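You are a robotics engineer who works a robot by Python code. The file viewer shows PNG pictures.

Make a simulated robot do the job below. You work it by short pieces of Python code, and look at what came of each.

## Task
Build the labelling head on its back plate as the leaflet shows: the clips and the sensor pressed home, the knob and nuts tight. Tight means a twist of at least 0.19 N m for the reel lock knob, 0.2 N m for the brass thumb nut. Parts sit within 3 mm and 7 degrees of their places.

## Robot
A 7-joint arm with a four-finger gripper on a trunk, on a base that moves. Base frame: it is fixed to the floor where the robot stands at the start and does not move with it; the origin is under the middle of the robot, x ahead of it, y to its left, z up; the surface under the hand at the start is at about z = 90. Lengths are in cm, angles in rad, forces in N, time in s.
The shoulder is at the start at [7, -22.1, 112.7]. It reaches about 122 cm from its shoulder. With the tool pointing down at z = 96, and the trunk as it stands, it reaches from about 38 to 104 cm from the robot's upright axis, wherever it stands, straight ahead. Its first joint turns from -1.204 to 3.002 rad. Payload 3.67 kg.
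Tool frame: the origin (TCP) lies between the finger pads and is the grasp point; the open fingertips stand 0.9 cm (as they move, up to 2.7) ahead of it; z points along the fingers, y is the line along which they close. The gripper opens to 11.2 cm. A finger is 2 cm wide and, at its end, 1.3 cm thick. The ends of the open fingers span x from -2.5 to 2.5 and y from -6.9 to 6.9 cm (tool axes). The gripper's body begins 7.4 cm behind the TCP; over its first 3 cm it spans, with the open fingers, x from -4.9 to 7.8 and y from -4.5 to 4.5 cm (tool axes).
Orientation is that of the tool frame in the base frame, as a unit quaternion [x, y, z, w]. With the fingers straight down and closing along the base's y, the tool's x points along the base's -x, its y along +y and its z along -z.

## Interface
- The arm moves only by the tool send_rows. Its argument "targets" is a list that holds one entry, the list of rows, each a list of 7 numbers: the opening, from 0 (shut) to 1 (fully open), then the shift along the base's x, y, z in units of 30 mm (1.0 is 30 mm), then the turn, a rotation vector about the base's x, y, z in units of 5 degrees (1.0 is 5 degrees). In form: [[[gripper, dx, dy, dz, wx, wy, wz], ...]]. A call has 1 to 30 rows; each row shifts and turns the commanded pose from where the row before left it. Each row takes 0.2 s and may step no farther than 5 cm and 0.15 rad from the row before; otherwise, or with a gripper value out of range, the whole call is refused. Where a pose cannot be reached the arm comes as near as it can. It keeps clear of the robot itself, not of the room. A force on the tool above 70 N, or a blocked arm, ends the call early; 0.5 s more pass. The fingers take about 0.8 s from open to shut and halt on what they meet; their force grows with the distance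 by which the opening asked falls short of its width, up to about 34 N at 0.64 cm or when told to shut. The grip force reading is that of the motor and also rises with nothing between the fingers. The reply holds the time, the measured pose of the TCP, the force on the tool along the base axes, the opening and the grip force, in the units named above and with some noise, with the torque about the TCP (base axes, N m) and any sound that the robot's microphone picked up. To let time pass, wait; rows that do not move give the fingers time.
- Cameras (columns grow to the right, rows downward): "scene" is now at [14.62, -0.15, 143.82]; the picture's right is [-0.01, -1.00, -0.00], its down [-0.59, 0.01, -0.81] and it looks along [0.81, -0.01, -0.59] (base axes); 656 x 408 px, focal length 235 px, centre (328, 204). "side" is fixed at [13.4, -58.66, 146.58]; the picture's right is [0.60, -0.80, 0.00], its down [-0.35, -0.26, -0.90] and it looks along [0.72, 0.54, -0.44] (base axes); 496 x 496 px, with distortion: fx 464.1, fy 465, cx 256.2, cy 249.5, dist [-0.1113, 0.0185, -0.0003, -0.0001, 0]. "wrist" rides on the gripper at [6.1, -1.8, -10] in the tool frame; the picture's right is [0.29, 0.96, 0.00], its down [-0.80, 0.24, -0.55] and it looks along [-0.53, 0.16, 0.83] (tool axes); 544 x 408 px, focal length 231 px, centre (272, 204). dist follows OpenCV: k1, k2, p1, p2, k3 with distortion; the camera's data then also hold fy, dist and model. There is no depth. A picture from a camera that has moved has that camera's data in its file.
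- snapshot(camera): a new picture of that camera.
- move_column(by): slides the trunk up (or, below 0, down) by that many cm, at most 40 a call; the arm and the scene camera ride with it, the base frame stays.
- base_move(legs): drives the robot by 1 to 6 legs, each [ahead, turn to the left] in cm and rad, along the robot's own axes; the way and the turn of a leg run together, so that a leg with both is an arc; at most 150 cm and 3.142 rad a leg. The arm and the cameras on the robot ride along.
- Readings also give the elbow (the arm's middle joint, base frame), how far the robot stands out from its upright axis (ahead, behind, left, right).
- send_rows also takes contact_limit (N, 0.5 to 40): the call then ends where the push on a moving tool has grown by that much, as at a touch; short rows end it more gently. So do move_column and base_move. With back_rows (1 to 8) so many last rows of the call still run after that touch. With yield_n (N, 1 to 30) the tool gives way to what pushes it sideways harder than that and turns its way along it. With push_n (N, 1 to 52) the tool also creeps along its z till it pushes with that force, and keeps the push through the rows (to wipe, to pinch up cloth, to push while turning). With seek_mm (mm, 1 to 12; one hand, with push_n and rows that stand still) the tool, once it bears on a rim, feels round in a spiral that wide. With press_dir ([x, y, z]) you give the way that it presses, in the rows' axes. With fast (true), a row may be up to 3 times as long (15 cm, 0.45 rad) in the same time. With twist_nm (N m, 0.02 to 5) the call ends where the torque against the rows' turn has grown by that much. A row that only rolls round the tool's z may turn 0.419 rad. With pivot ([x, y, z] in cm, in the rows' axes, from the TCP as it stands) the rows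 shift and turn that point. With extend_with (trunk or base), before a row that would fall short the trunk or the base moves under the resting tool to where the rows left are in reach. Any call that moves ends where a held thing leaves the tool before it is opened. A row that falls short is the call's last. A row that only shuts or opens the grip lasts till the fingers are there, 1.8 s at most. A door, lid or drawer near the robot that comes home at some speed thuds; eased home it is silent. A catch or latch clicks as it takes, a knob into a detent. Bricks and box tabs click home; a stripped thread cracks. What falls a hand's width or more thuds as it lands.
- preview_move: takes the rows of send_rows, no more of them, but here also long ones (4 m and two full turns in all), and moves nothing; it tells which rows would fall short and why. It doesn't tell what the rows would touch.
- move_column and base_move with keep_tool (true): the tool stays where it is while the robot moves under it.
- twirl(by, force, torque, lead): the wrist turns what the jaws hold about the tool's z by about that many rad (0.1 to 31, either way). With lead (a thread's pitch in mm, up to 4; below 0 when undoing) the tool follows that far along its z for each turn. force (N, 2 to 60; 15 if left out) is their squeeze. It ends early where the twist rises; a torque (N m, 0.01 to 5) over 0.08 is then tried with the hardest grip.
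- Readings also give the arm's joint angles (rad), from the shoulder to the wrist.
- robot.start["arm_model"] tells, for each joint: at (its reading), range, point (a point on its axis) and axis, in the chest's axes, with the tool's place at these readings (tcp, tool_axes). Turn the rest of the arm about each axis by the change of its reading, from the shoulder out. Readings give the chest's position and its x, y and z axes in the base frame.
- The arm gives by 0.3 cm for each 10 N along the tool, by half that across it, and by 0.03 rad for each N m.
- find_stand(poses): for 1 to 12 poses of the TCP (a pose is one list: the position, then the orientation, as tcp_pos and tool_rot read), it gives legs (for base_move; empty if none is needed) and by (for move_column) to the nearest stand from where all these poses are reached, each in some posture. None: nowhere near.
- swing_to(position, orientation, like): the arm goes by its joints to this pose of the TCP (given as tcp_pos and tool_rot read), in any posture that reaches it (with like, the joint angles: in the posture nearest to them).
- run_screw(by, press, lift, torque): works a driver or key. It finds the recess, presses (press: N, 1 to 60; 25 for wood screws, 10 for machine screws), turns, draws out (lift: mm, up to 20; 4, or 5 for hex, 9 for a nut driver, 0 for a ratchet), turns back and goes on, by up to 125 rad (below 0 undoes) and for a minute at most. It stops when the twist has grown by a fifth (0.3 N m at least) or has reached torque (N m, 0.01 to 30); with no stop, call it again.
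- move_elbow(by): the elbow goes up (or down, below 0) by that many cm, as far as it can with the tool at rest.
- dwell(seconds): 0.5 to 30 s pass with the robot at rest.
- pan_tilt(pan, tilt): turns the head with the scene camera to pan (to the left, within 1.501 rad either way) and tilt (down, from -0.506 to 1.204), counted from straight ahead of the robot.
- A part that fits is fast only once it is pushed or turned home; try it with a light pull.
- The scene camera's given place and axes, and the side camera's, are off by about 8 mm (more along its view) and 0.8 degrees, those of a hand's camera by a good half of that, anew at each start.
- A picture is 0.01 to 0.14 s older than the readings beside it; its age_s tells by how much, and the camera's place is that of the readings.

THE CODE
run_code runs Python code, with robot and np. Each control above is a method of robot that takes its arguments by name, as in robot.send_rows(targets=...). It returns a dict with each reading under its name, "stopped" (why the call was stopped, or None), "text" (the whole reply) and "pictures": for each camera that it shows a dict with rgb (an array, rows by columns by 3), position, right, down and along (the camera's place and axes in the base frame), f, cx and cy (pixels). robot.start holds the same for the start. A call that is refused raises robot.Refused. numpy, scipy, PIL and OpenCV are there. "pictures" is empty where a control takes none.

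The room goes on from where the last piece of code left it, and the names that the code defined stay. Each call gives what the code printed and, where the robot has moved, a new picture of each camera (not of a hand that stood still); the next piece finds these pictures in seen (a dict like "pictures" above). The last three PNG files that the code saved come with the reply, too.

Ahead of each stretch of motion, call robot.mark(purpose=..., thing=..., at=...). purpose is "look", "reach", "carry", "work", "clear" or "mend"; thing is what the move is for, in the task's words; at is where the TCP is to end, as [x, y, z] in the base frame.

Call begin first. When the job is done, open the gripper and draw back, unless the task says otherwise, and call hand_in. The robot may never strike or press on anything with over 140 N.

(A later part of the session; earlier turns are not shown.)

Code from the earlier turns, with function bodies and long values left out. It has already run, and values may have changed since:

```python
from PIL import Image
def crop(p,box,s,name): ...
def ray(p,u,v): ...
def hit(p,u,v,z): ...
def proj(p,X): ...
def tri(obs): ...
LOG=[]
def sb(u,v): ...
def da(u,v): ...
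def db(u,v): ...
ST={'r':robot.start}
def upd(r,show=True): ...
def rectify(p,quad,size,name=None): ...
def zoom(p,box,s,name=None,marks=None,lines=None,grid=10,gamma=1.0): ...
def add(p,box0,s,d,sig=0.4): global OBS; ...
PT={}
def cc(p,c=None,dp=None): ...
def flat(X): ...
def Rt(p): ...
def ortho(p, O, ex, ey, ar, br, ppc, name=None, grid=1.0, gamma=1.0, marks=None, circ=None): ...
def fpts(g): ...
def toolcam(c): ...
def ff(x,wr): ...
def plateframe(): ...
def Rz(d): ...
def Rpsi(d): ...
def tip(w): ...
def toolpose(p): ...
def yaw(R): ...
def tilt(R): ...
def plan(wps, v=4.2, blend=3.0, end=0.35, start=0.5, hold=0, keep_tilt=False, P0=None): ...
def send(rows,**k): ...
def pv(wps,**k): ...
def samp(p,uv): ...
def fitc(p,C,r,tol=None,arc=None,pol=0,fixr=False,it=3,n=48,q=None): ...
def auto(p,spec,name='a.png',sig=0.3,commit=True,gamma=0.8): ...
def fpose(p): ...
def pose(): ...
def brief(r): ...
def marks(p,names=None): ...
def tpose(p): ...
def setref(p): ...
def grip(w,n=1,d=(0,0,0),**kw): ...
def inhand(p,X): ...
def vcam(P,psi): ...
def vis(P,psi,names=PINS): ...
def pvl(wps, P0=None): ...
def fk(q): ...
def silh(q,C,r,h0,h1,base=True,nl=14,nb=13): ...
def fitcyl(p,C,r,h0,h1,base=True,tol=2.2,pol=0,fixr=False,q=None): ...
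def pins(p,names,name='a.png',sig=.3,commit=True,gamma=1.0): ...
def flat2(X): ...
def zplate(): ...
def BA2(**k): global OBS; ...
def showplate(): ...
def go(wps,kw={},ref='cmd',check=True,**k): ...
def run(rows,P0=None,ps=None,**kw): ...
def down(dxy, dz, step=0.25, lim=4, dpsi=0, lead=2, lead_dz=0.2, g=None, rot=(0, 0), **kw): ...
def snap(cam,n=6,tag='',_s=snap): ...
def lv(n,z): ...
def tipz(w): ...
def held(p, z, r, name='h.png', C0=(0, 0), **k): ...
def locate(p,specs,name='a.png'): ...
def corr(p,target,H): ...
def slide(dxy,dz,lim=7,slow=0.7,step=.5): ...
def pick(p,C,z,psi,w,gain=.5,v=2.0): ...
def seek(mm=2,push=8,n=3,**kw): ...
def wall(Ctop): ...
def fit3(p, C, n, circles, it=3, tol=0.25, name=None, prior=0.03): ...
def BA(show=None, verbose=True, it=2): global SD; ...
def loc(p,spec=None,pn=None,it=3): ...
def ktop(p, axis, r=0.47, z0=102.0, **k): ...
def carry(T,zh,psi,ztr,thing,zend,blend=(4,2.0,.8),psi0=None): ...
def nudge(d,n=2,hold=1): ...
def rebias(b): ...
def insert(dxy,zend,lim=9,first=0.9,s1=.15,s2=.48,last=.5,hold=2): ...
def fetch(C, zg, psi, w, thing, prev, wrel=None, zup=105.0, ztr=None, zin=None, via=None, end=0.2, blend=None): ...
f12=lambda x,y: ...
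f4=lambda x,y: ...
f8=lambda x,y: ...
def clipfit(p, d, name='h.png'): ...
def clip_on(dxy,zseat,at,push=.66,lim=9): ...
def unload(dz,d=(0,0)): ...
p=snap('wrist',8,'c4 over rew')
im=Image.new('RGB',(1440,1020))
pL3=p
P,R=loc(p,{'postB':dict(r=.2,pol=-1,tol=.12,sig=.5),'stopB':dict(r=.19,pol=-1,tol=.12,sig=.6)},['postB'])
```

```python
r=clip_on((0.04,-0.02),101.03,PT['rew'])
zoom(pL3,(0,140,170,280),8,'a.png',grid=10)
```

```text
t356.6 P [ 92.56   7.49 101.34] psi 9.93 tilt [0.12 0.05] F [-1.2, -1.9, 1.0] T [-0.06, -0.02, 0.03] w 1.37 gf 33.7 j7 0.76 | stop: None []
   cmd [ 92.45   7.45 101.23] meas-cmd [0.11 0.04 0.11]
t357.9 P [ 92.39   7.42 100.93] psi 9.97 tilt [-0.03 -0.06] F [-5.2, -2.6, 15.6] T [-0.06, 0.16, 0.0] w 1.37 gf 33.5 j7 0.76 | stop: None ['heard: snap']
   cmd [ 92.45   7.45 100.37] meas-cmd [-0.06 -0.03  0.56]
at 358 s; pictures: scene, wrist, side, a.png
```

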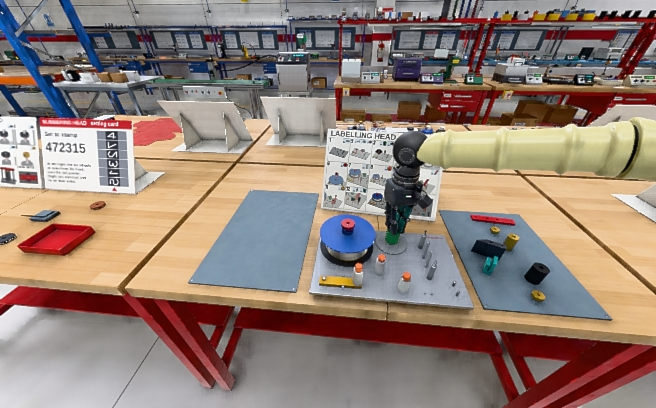

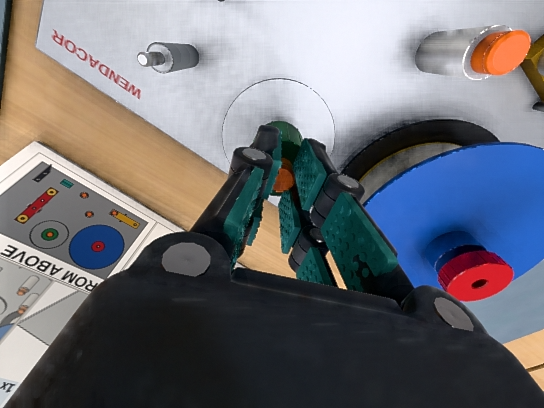

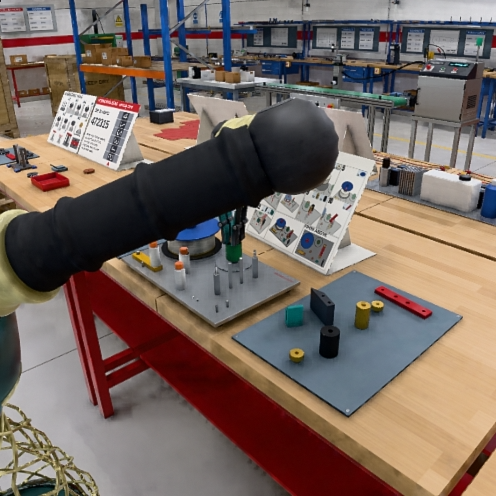

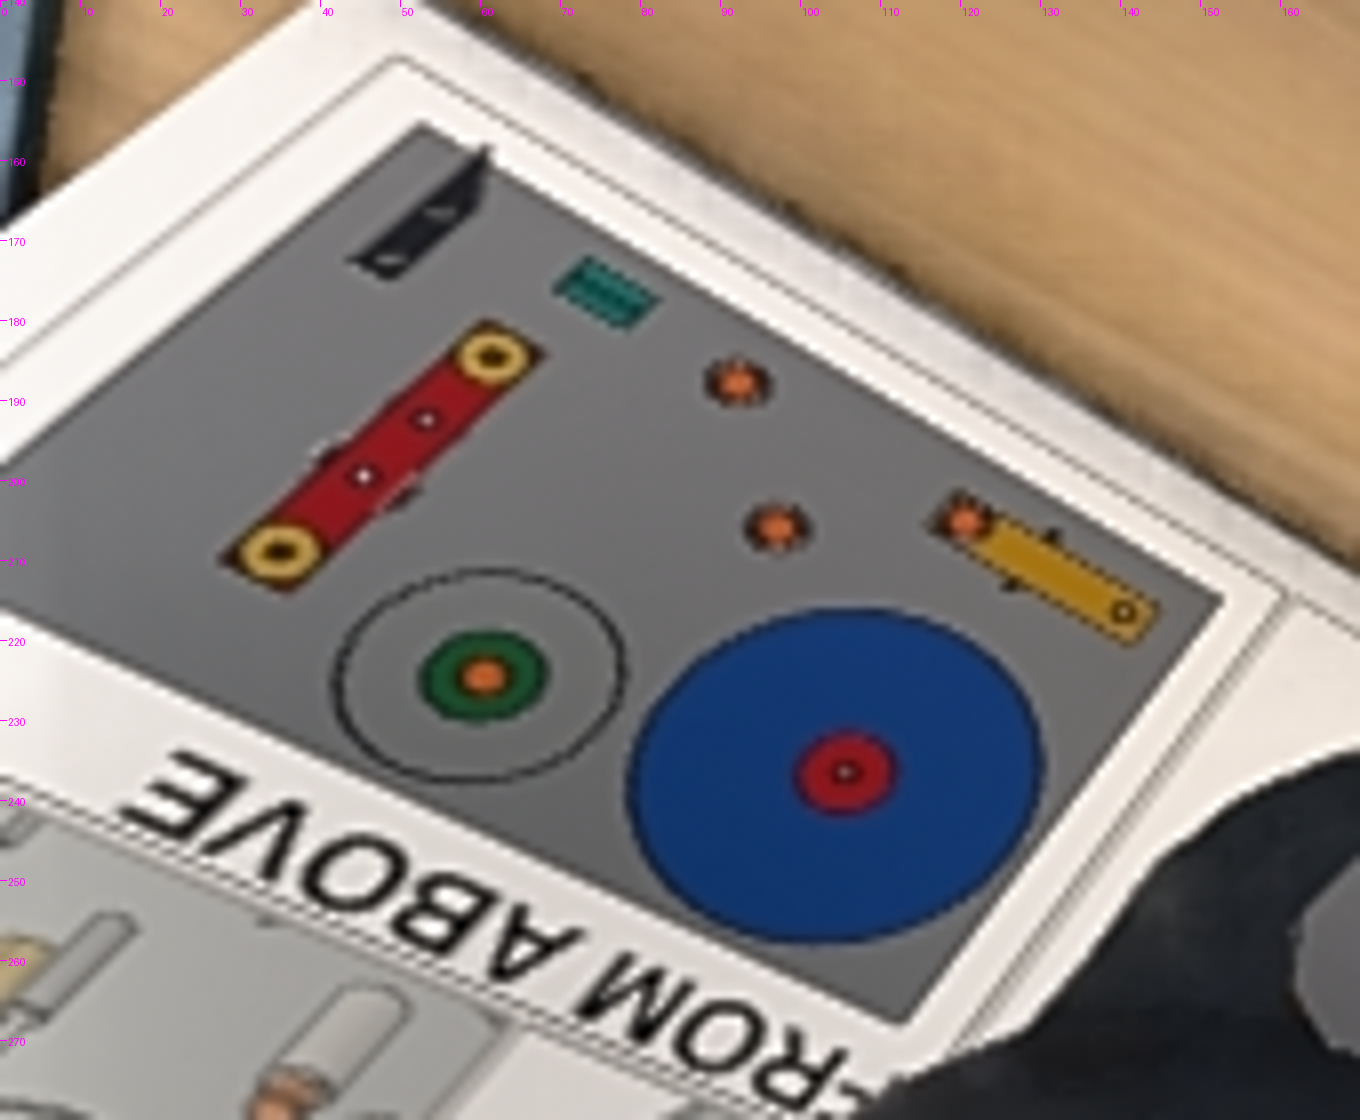

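```python
robot.mark(purpose='clear',thing='orange clip',at=[92.4,7.45,105.])
unload(.58,(-.05,-.02))
fetch(PT['brass'],95.45,-11,4.5,'brass drive roller','orange clip',wrel=3.2,zup=104.8,ztr=103.3,zin=101,end=.16)
print(ST['r']['elbow'],ST['r']['joint angles'])
p=snap('wrist',8,'at brass')
zoom(p,(0,0,544,330),2.7,'w.png',grid=20,marks=marks(p))
held(p,.15,.44,tol=.3,pol=1)
```

```text
t358.4 P [ 92.4    7.42 100.93] psi 9.97 tilt [-0.08 -0.07] F [-1.3, -1.1, 1.3] T [-0.1, 0.09, -0.04] w 1.37 gf 33.4 j7 0.76 | stop: None []
   cmd [ 92.4    7.43 100.95] meas-cmd [-0.01 -0.01 -0.02]
t359.0 P [ 92.42   7.47 100.9 ] psi 9.98 tilt [-0.1  -0.07] F [-0.2, 0.2, 0.2] T [0.01, 0.05, 0.0] w 3.21 gf 0.0 j7 0.76 | stop: None ['mean force: [-0.36, -0.82, 0.82]']
   cmd [ 92.4    7.43 100.95] meas-cmd [ 0.02  0.04 -0.05]
t362.4 P [ 88.71 -28.59  95.29] psi -10.77 tilt [-0.26 -0.11] F [0.5, 0.8, 0.1] T [-0.02, -0.03, 0.0] w 4.46 gf 0.0 j7 0.51 | stop: None []
   cmd [ 88.8  -28.8   95.45] meas-cmd [-0.1   0.22 -0.16]
[42.28, -40.53, 120.71] [2.258, 1.333, 0.85, 1.782, -1.435, -1.497, 0.508]
held [-0.23 -0.2   0.15] r 0.491 e 0.05
at 362 s; pictures: scene, wrist, side, w.png, h.png
```

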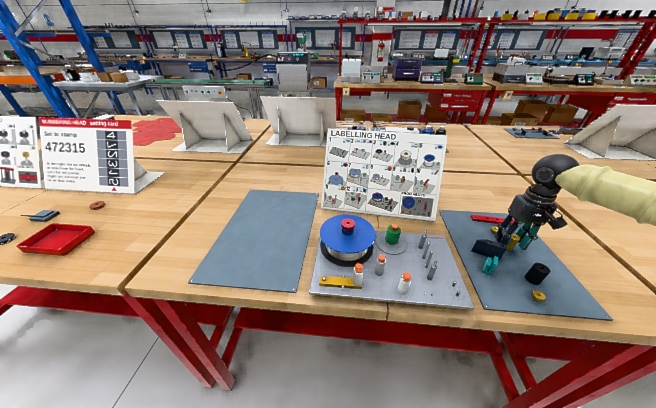

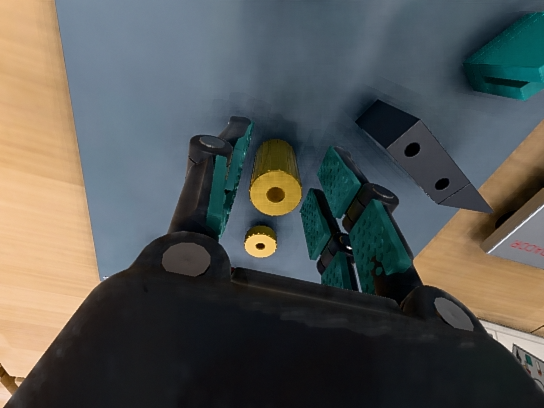

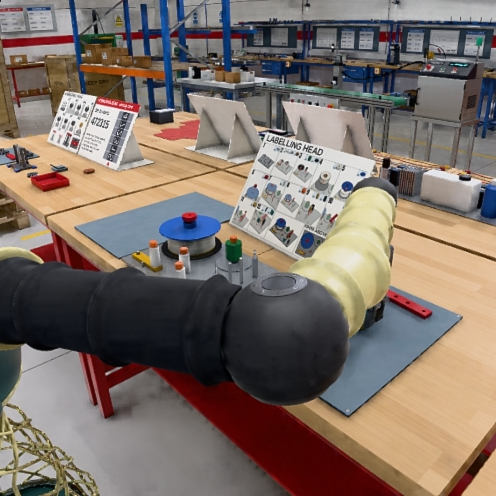

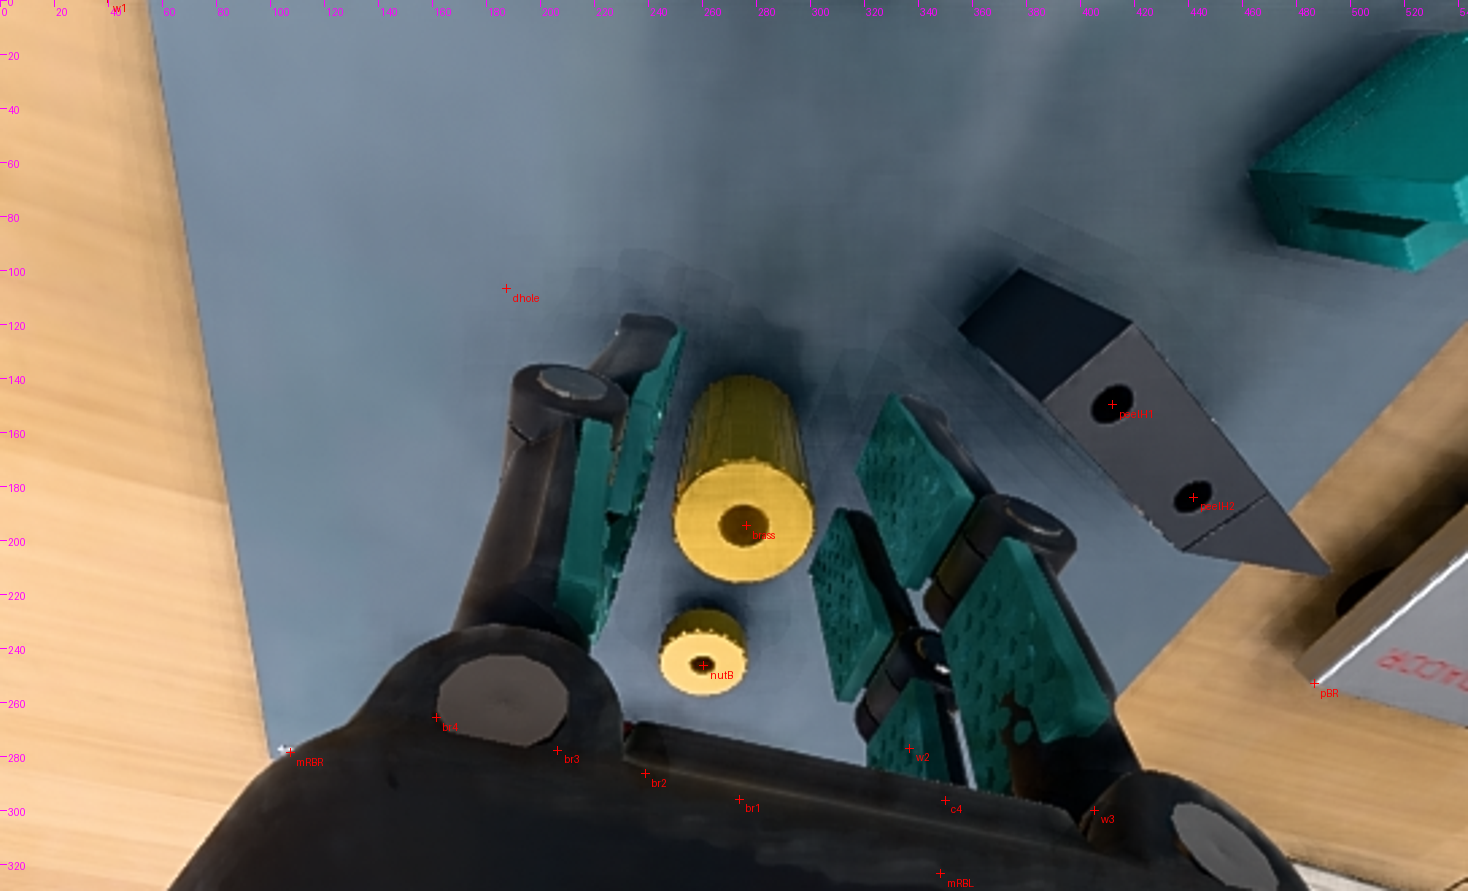

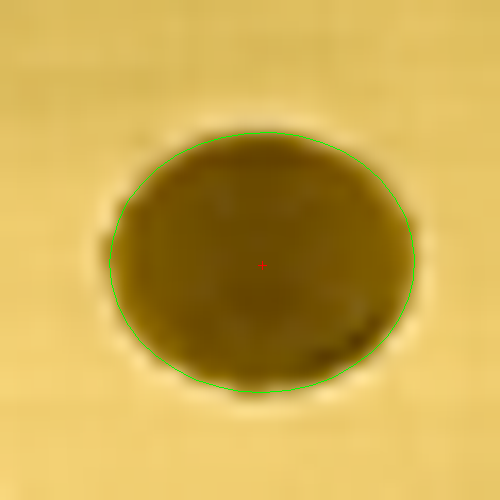

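```python
pBR=p
P,R=loc(p,{'peelH1':dict(r=.36,pol=1,tol=.15),'peelH2':dict(r=.34,pol=1,tol=.15),'nutB':dict(r=.37,pol=1,tol=.2),'brass':dict(r=.48,pol=1,tol=.2)})
print(PT['peelH1'],PT['peelH2'],PT['brass'],inhand(p,PT['brass']))
grip(0,n=2,d=(.07,-.18,0))
zg=pose()[0][2]
carry(PT['shB'],104.05,-11,106.3,'brass drive roller',97.2)
print(ST['r']['elbow'],ST['r']['joint angles'])
p=snap('wrist',8,'brass over shB')
zoom(p,(0,0,544,330),2.7,'w.png',grid=20,marks=marks(p))
Hb=held(p,5.0,1.4,name='h.png',tol=.25,arc=(130,230),fixr=True)
Ht=held(p,0.03,.48,pol=1,tol=.25,name=None)
```

```text
peelH1 C [ 85.62 -22.78  95.28] r 0.346 e 0.09 d [ 0. -0.]
peelH2 C [ 87.19 -20.45  95.28] r 0.338 e 0.11 d [-0.   -0.01]
nutB C [ 95.67 -29.23  92.13] r 0.364 e 0.08 d [-0.01 -0.03]
brass C [ 88.82 -28.84  95.28] r 0.484 e 0.07 d [ 0.01 -0.03]
99 at brass n 4 rms 0.05 dp [ 0.    0.02 -0.01] [ 0.   -0.01  0.  ] []
at [ 88.71 -28.56  95.28] psi -10.77 [-0.25 -0.11] read [ 88.76 -28.64  95.32] meas-chain [-0.09  0.24 -0.17]
[ 85.62 -22.77  95.29] [ 87.19 -20.44  95.29] [ 88.81 -28.81  95.28] [-0.14 -0.22  0.  ]
t363.0 P [ 88.99 -28.82  95.35] psi -10.77 tilt [-0.19  0.07] F [-0.2, 0.3, 1.7] T [-0.03, -0.01, 0.01] w 2.56 gf 33.3 j7 0.50 | stop: None []
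   cmd [ 88.87 -28.98  95.45] meas-cmd [ 0.12  0.16 -0.1 ]
t366.2 P [ 82.57   0.62 104.  ] psi -10.76 tilt [-0.2   0.04] F [0.3, 0.0, -2.0] T [-0.01, 0.01, 0.0] w 2.56 gf 33.6 j7 1.10 | stop: None []
   cmd [ 82.61   0.54 104.05] meas-cmd [-0.04  0.09 -0.05]
[50.87, -34.84, 130.65] [2.335, 1.072, 0.969, 2.18, -1.236, -1.459, 1.101]
held [-0.02  0.04  5.  ] r 1.400 e 0.09
held [-0.01  0.01  0.03] r 0.482 e 0.11
at 366 s; pictures: scene, wrist, side, b.png, w.png, h.png
```

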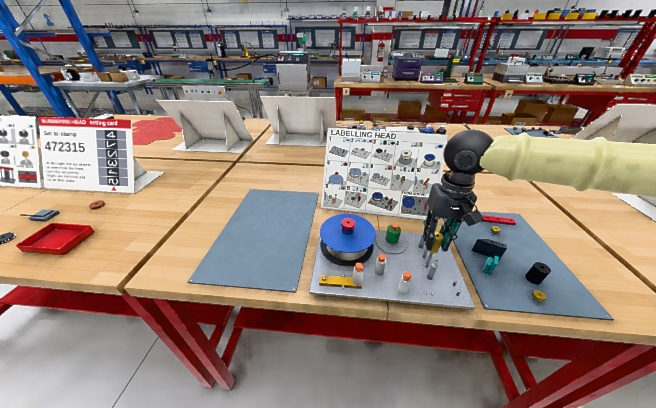

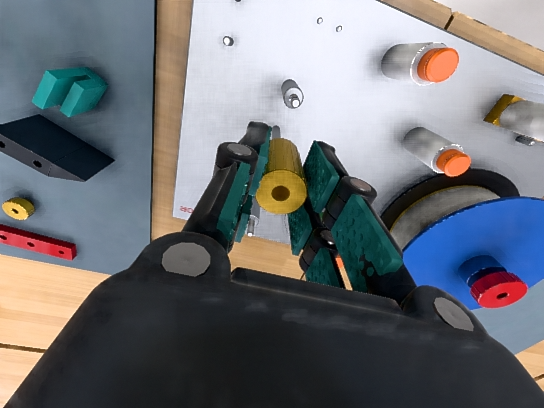

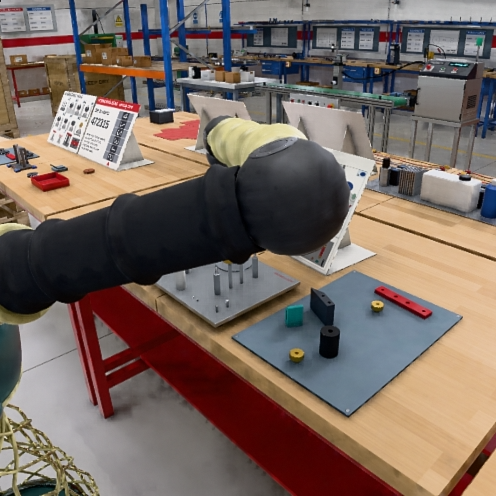

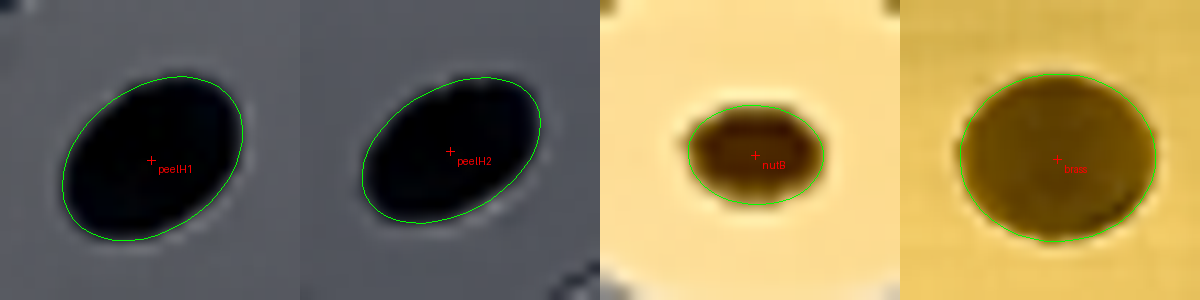

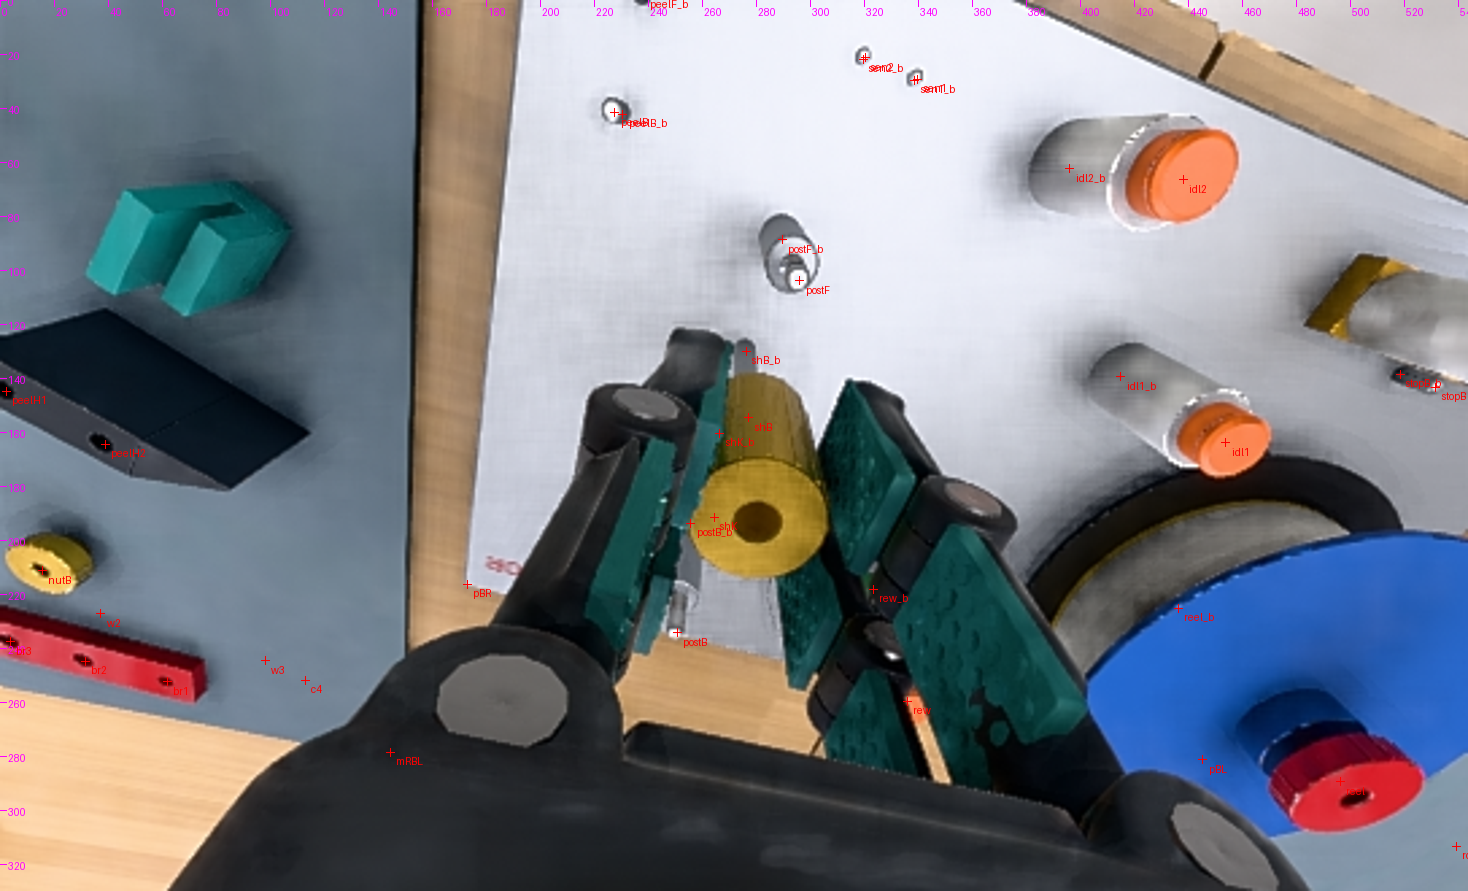

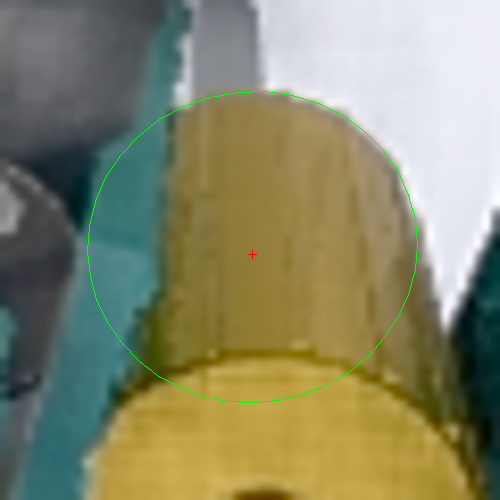

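```python
SB={'sen1':dict(r=.11,pol=-1,tol=.1),'sen2':dict(r=.11,pol=-1,tol=.1),'peelB':dict(r=.2,pol=-1,tol=.12),'postF':dict(r=.2,pol=-1,tol=.1),'peelH2':dict(r=.34,pol=1,tol=.2,sig=.5),'nutB':dict(r=.37,pol=1,tol=.25,sig=.6),'postB':dict(r=.2,pol=-1,tol=.12,sig=.6)}
P,R=loc(p,SB,[('shB',dict(h1=2.0,tol=1.5,sig=.6))])
corr(p,lv('shB',P[2]-5.0),[-.01,.03,5.0])
```

```text
sen1 C [74.44  4.34 92.48] r 0.120 e 0.09 d [-0.01 -0.04]
sen2 C [74.12  2.79 92.48] r 0.109 e 0.10 d [-0.03 -0.03]
peelB C [76.16 -3.95 93.6 ] r 0.206 e 0.09 d [-0.03 -0.05]
postF C [78.92  1.22 99.04] r 0.204 e 0.09 d [-0.03 -0.03]
peelH2 C [ 87.15 -20.54  95.29] r 0.321 e 0.09 d [-0.03 -0.1 ]
nutB C [ 95.64 -29.24  92.12] r 0.319 e 0.19 d [-0.04 -0.03]
postB C [89.96 -0.97 99.05] r 0.195 e 0.11 d [ 0.05 -0.06]
shB [82.54  0.5  92.15] r 0.363 e 0.05 d [-0.07 -0.04]
100 brass over shB n 8 rms 0.20 dp [ 0.03  0.04 -0.02] [0.01 0.   0.03] []
at [ 82.6    0.66 103.98] psi -10.73 [-0.2   0.05] read [ 82.76   0.68 104.  ] meas-chain [-0.01  0.13 -0.07]
corr [ 0.01 -0.16 -0.  ]
at 366 s; pictures: b.png, c.png
```

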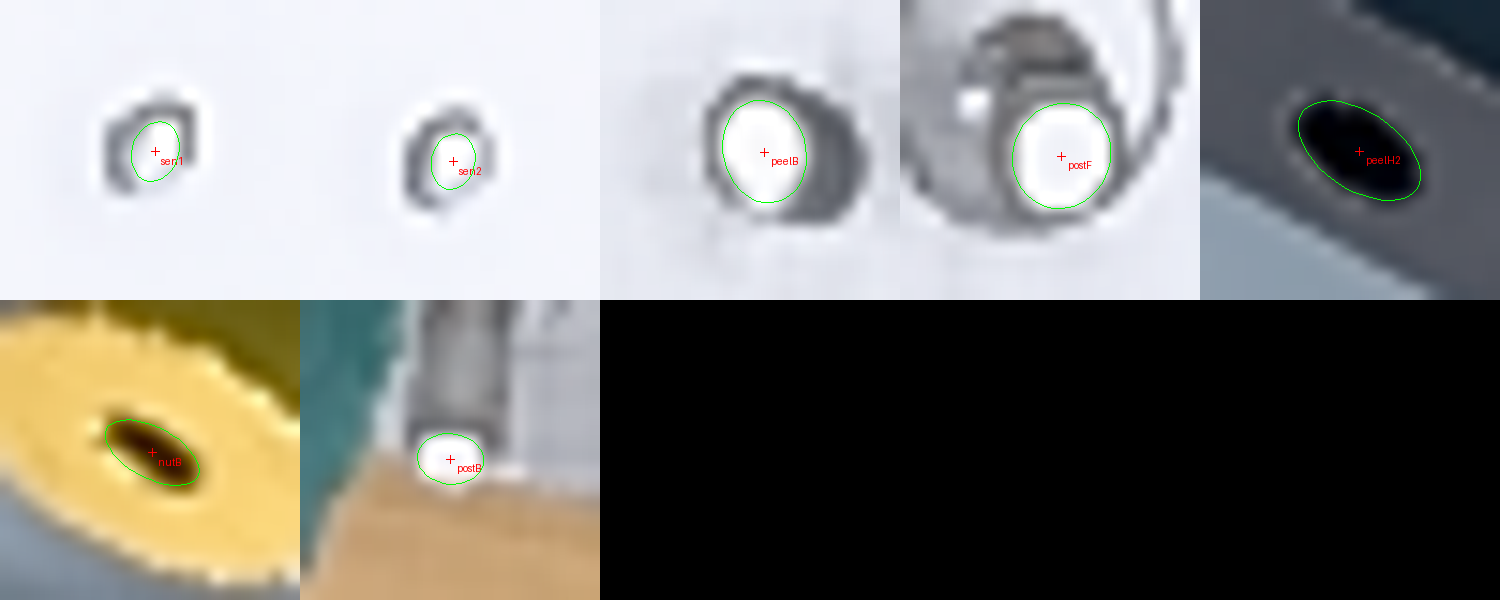

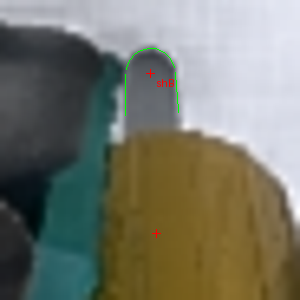

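```python
r=insert((-0.01,-0.11),97.17,first=1.05)
```

```text
t371.2 P [82.68  0.56 97.08] psi -10.58 tilt [-0.22  0.1 ] F [-0.3, 0.2, -3.2] T [-0.03, 0.0, 0.01] w 2.56 gf 34.1 j7 1.12 | stop: None ['mean force: [-0.23, 0.31, -2.41]']
   cmd [82.6   0.43 97.17] meas-cmd [ 0.08  0.14 -0.09]
at 371 s; pictures: scene, wrist, side
```

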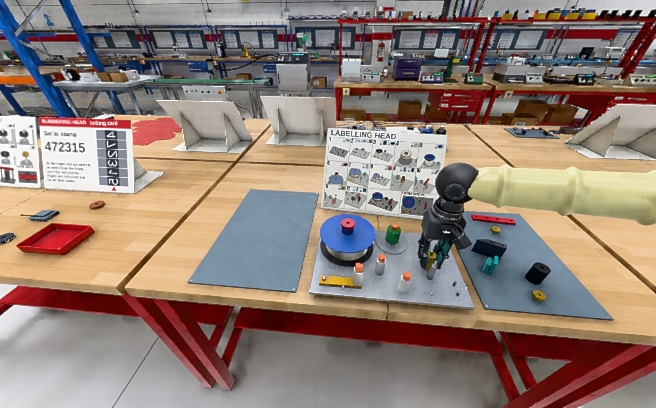

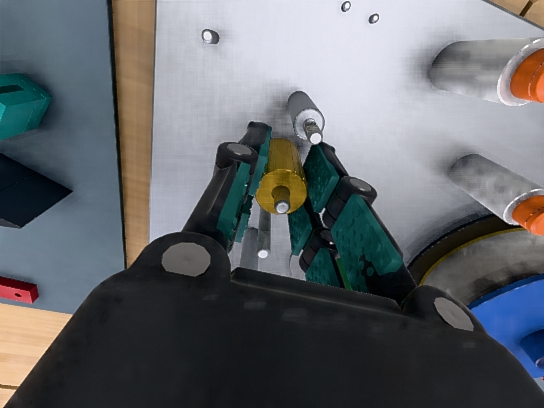

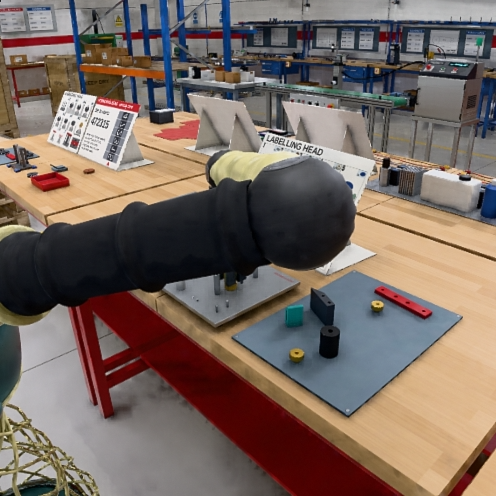

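```python
nudge((0,0,-.1),n=1,hold=0)
fetch(PT['black']+[0,-.12,0],95.5,-11,5.3,'black pinch roller','brass drive roller',wrel=4.0,zup=104.6,ztr=103.3,zin=101,end=.16)
print(ST['r']['elbow'],ST['r']['joint angles'])
p=snap('wrist',8,'at black')
zoom(p,(0,0,544,330),2.7,'w.png',grid=20,marks=marks(p),gamma=.7)
held(p,.1,.46,tol=.3,pol=1)
```

```text
t371.7 P [82.64  0.54 97.2 ] psi -10.75 tilt [-0.15  0.  ] F [0.3, 0.2, -1.6] T [-0.04, 0.01, 0.0] w 2.56 gf 33.6 j7 1.13 | stop: None []
   cmd [82.6   0.43 97.07] meas-cmd [0.04 0.11 0.13]
t372.3 P [82.67  0.5  97.17] psi -10.74 tilt [-0.15  0.03] F [-0.3, -0.3, -0.4] T [-0.01, -0.02, 0.01] w 4.01 gf 0.1 j7 1.13 | stop: None ['mean force: [0.01, 0.02, -0.87]']
   cmd [82.6   0.43 97.07] meas-cmd [0.07 0.08 0.1 ]
t375.4 P [ 77.04 -27.62  95.6 ] psi -10.63 tilt [-0.31 -0.08] F [0.4, 0.7, -0.5] T [0.03, -0.02, 0.0] w 5.21 gf 0.0 j7 0.56 | stop: None []
   cmd [ 77.26 -27.73  95.5 ] meas-cmd [-0.22  0.1   0.1 ]
[31.4, -41.84, 111.97] [2.419, 1.606, 0.84, 2.039, -1.543, -1.693, 0.564]
held [-0.18  0.05  0.1 ] r 0.479 e 0.12
at 375 s; pictures: scene, wrist, side, w.png, h.png
```

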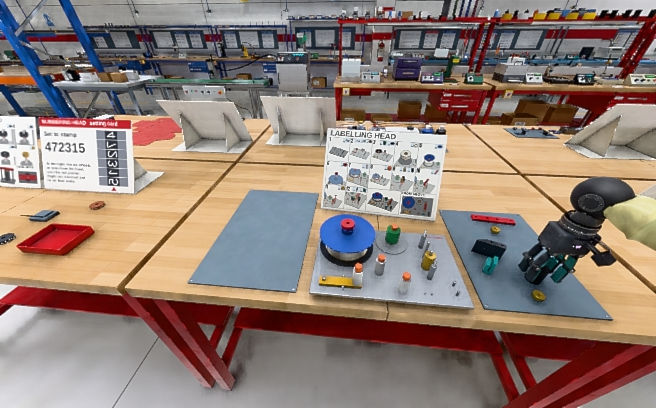

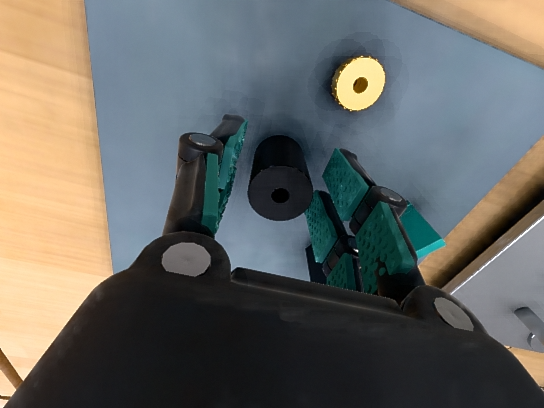

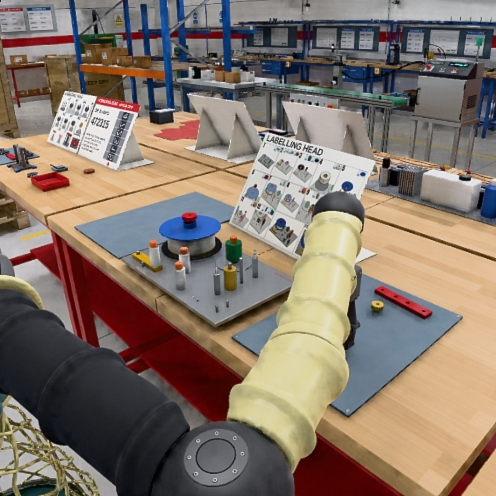

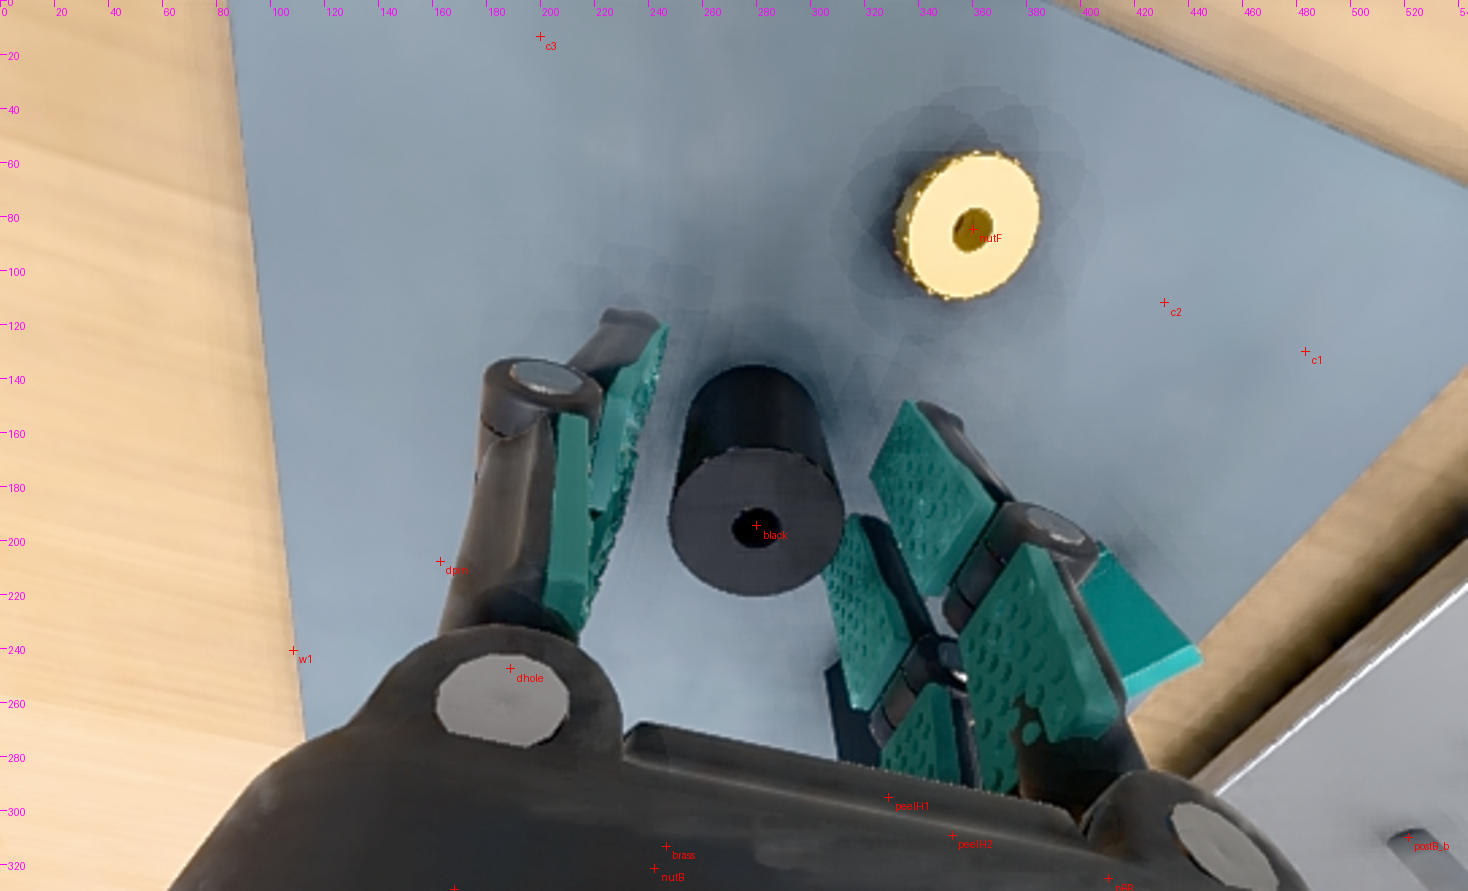

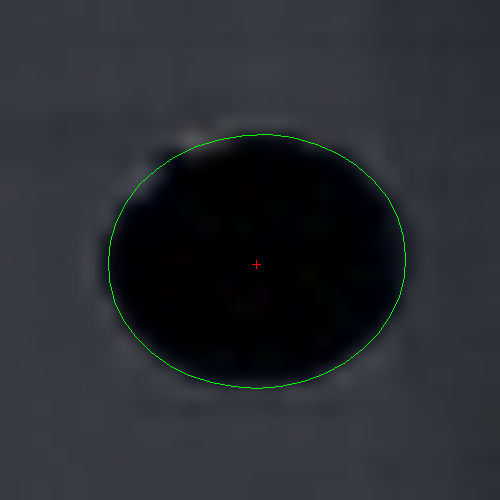

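```python
grip(0,n=2,d=(.22,0.03,-.05))
zg=pose()[0][2]
carry(PT['shK']+[-.02,-.1,0],104.15,-11,106.5,'black pinch roller',97.35)
print(ST['r']['elbow'],ST['r']['joint angles'])
p=snap('wrist',8,'black over shK')
zoom(p,(0,0,544,330),2.7,'w.png',grid=20,marks=marks(p))
Hb=held(p,zg-90.31,1.75,name='h.png',tol=.25,arc=(130,230),fixr=True)
Ht=held(p,zg-95.3,.48,pol=1,tol=.25,name='a.png')
Ht2=held(p,zg-95.3,1.75,tol=.2,name=None,arc=(-60,60),fixr=True)
```

```text
t376.0 P [ 77.23 -27.53  95.55] psi -10.68 tilt [-0.28 -0.16] F [-1.9, -0.7, 3.5] T [-0.06, 0.07, -0.04] w 3.47 gf 33.7 j7 0.56 | stop: None []
   cmd [ 77.48 -27.7   95.45] meas-cmd [-0.25  0.16  0.1 ]
t378.8 P [ 86.03   0.   104.14] psi -10.64 tilt [-0.32 -0.09] F [-0.8, 0.1, -0.7] T [0.01, 0.0, 0.01] w 3.47 gf 33.6 j7 1.05 | stop: None []
   cmd [ 85.79  -0.2  104.15] meas-cmd [ 0.24  0.2  -0.01]
[52.78, -34.15, 131.42] [2.307, 1.035, 0.972, 2.103, -1.234, -1.452, 1.054]
held [-0.15  0.03  5.24] r 1.750 e 0.08
held [-0.21  0.02  0.25] r 0.484 e 0.11
held [-0.18  0.01  0.25] r 1.750 e 0.13
at 379 s; pictures: scene, wrist, side, w.png, h.png, a.png
```

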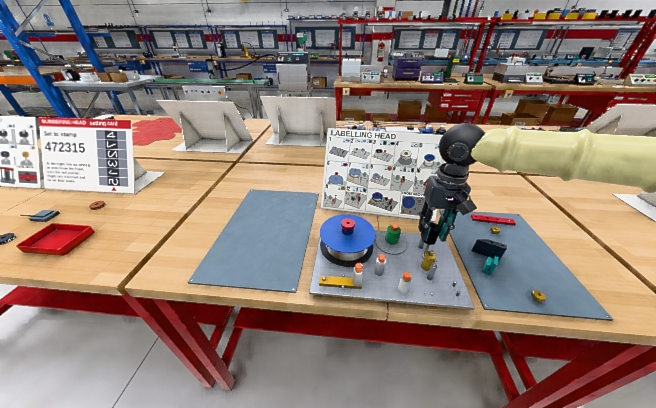

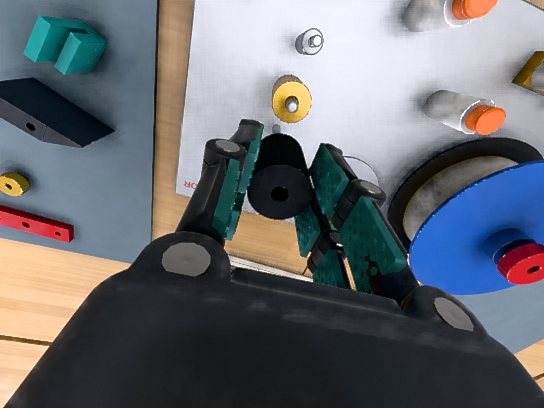

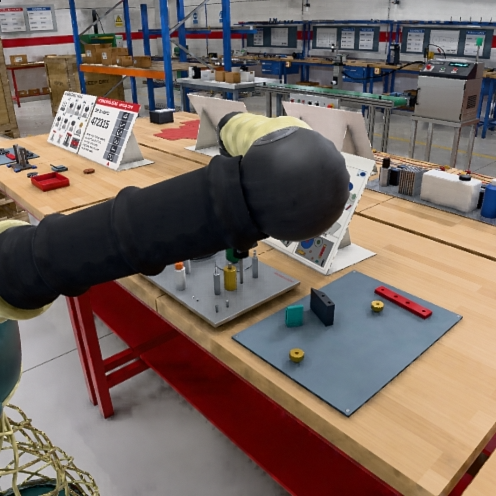

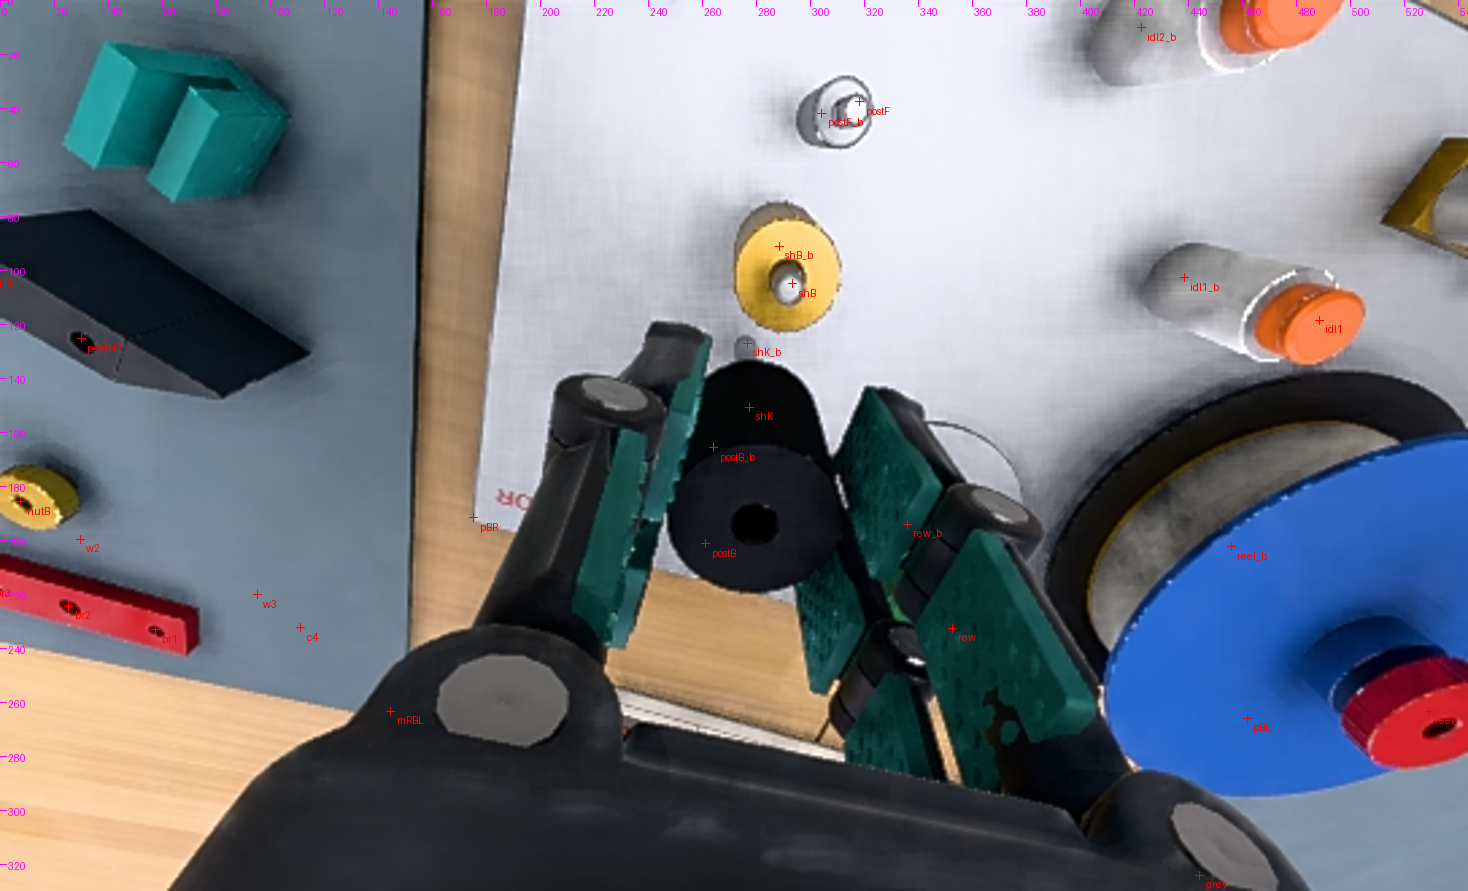

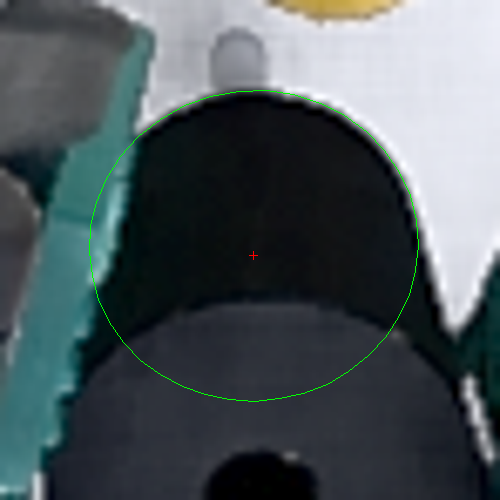

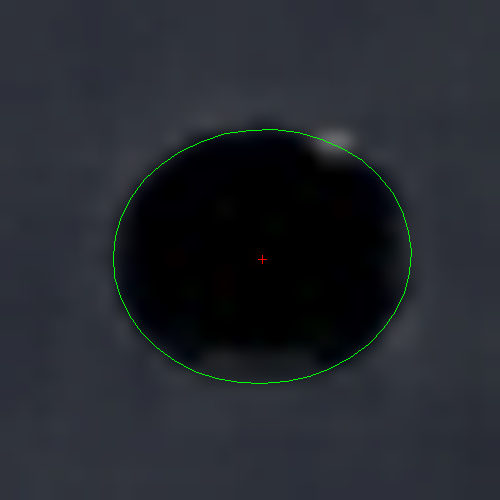

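```python
SK={'postF':dict(r=.2,pol=-1,tol=.1,uv=(317,40.5)),'shB':dict(r=.28,pol=-1,tol=.12,uv=(292.5,107),sig=.4),'peelH2':dict(r=.34,pol=1,tol=.25,sig=.5),'br1':dict(r=.34,pol=1,tol=.25,sig=.6),'br2':dict(r=.44,pol=1,tol=.25,sig=.6)}
P,R=loc(p,SK,[('shK',dict(h1=.8,tol=1.5,sig=.7))])
auto(p,{'bt':dict(r=1.4,C=lv('shB',97.15),tol=.15),'pf':dict(r=.69,C=lv('postF',97.35),tol=.1,pol=-1)},'a.png',commit=False)
held(p,.22,1.78,tol=.15,name='h.png',C0=(-.17,0))
corr(p,lv('shK',P[2]-5.2),[-.16,.03,5.2])
```

```text
postF C [79.08  1.22 99.05] r 0.205 e 0.08 d [ 0.14 -0.03]
shB C [82.73  0.49 98.43] r 0.262 e 0.08 d [ 0.12 -0.04]
peelH2 C [ 87.3  -20.45  95.3 ] r 0.322 e 0.08 d [ 0.12 -0.  ]
br1 C [103.25 -27.26  91.32] r 0.330 e 0.07 d [0.1  0.01]
br2 C [102.16 -30.82  91.32] r 0.434 e 0.09 d [0.07 0.03]
shK [85.94 -0.13 92.15] r 0.411 e 0.07 d [ 0.14 -0.03]
102 black over shK n 6 rms 0.07 dp [-0.13  0.03  0.03] [-0.    0.02  0.01] []
at [ 85.9    0.03 104.17] psi -10.63 [-0.33 -0.1 ] read [ 86.    -0.02 104.22] meas-chain [0.11 0.23 0.02]
bt C [82.58  0.58 97.15] r 1.384 e 0.21 d 
pf C [78.96  1.22 97.35] r 0.598 e 0.10 d 
held [-0.15  0.01  0.22] r 1.758 e 0.16
corr [-0.22 -0.12  0.  ]
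at 379 s; pictures: c.png, a.png, h.png
```

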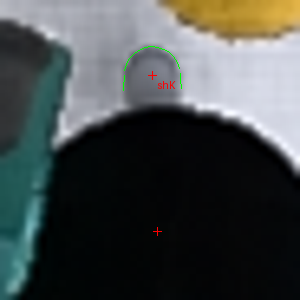

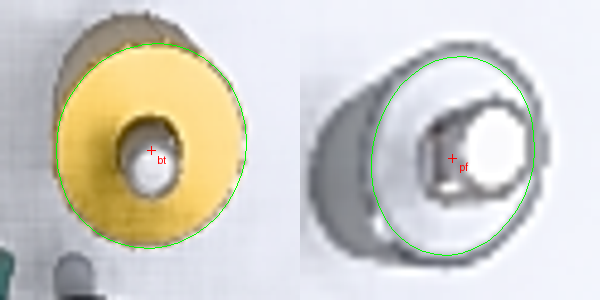

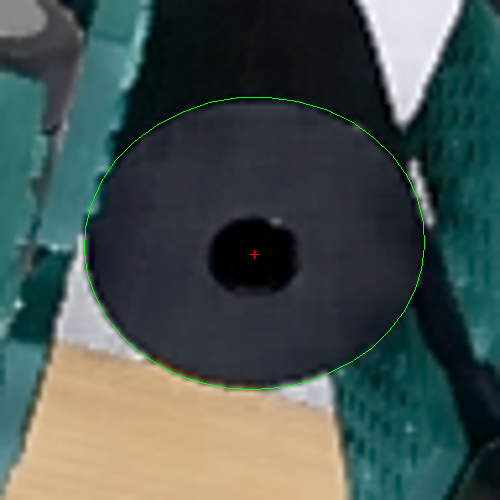

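```python
r=insert((-0.16,-0.04),97.28,first=1.05)
```

```text
t383.8 P [85.61 -0.01 97.32] psi -10.64 tilt [ 0.   -0.03] F [2.9, 0.0, 0.4] T [-0.01, -0.16, 0.01] w 3.47 gf 33.8 j7 1.08 | stop: None ['mean force: [2.16, 0.45, 1.12]']
   cmd [85.63 -0.24 97.28] meas-cmd [-0.02  0.23  0.04]
at 384 s; pictures: scene, wrist, side
```

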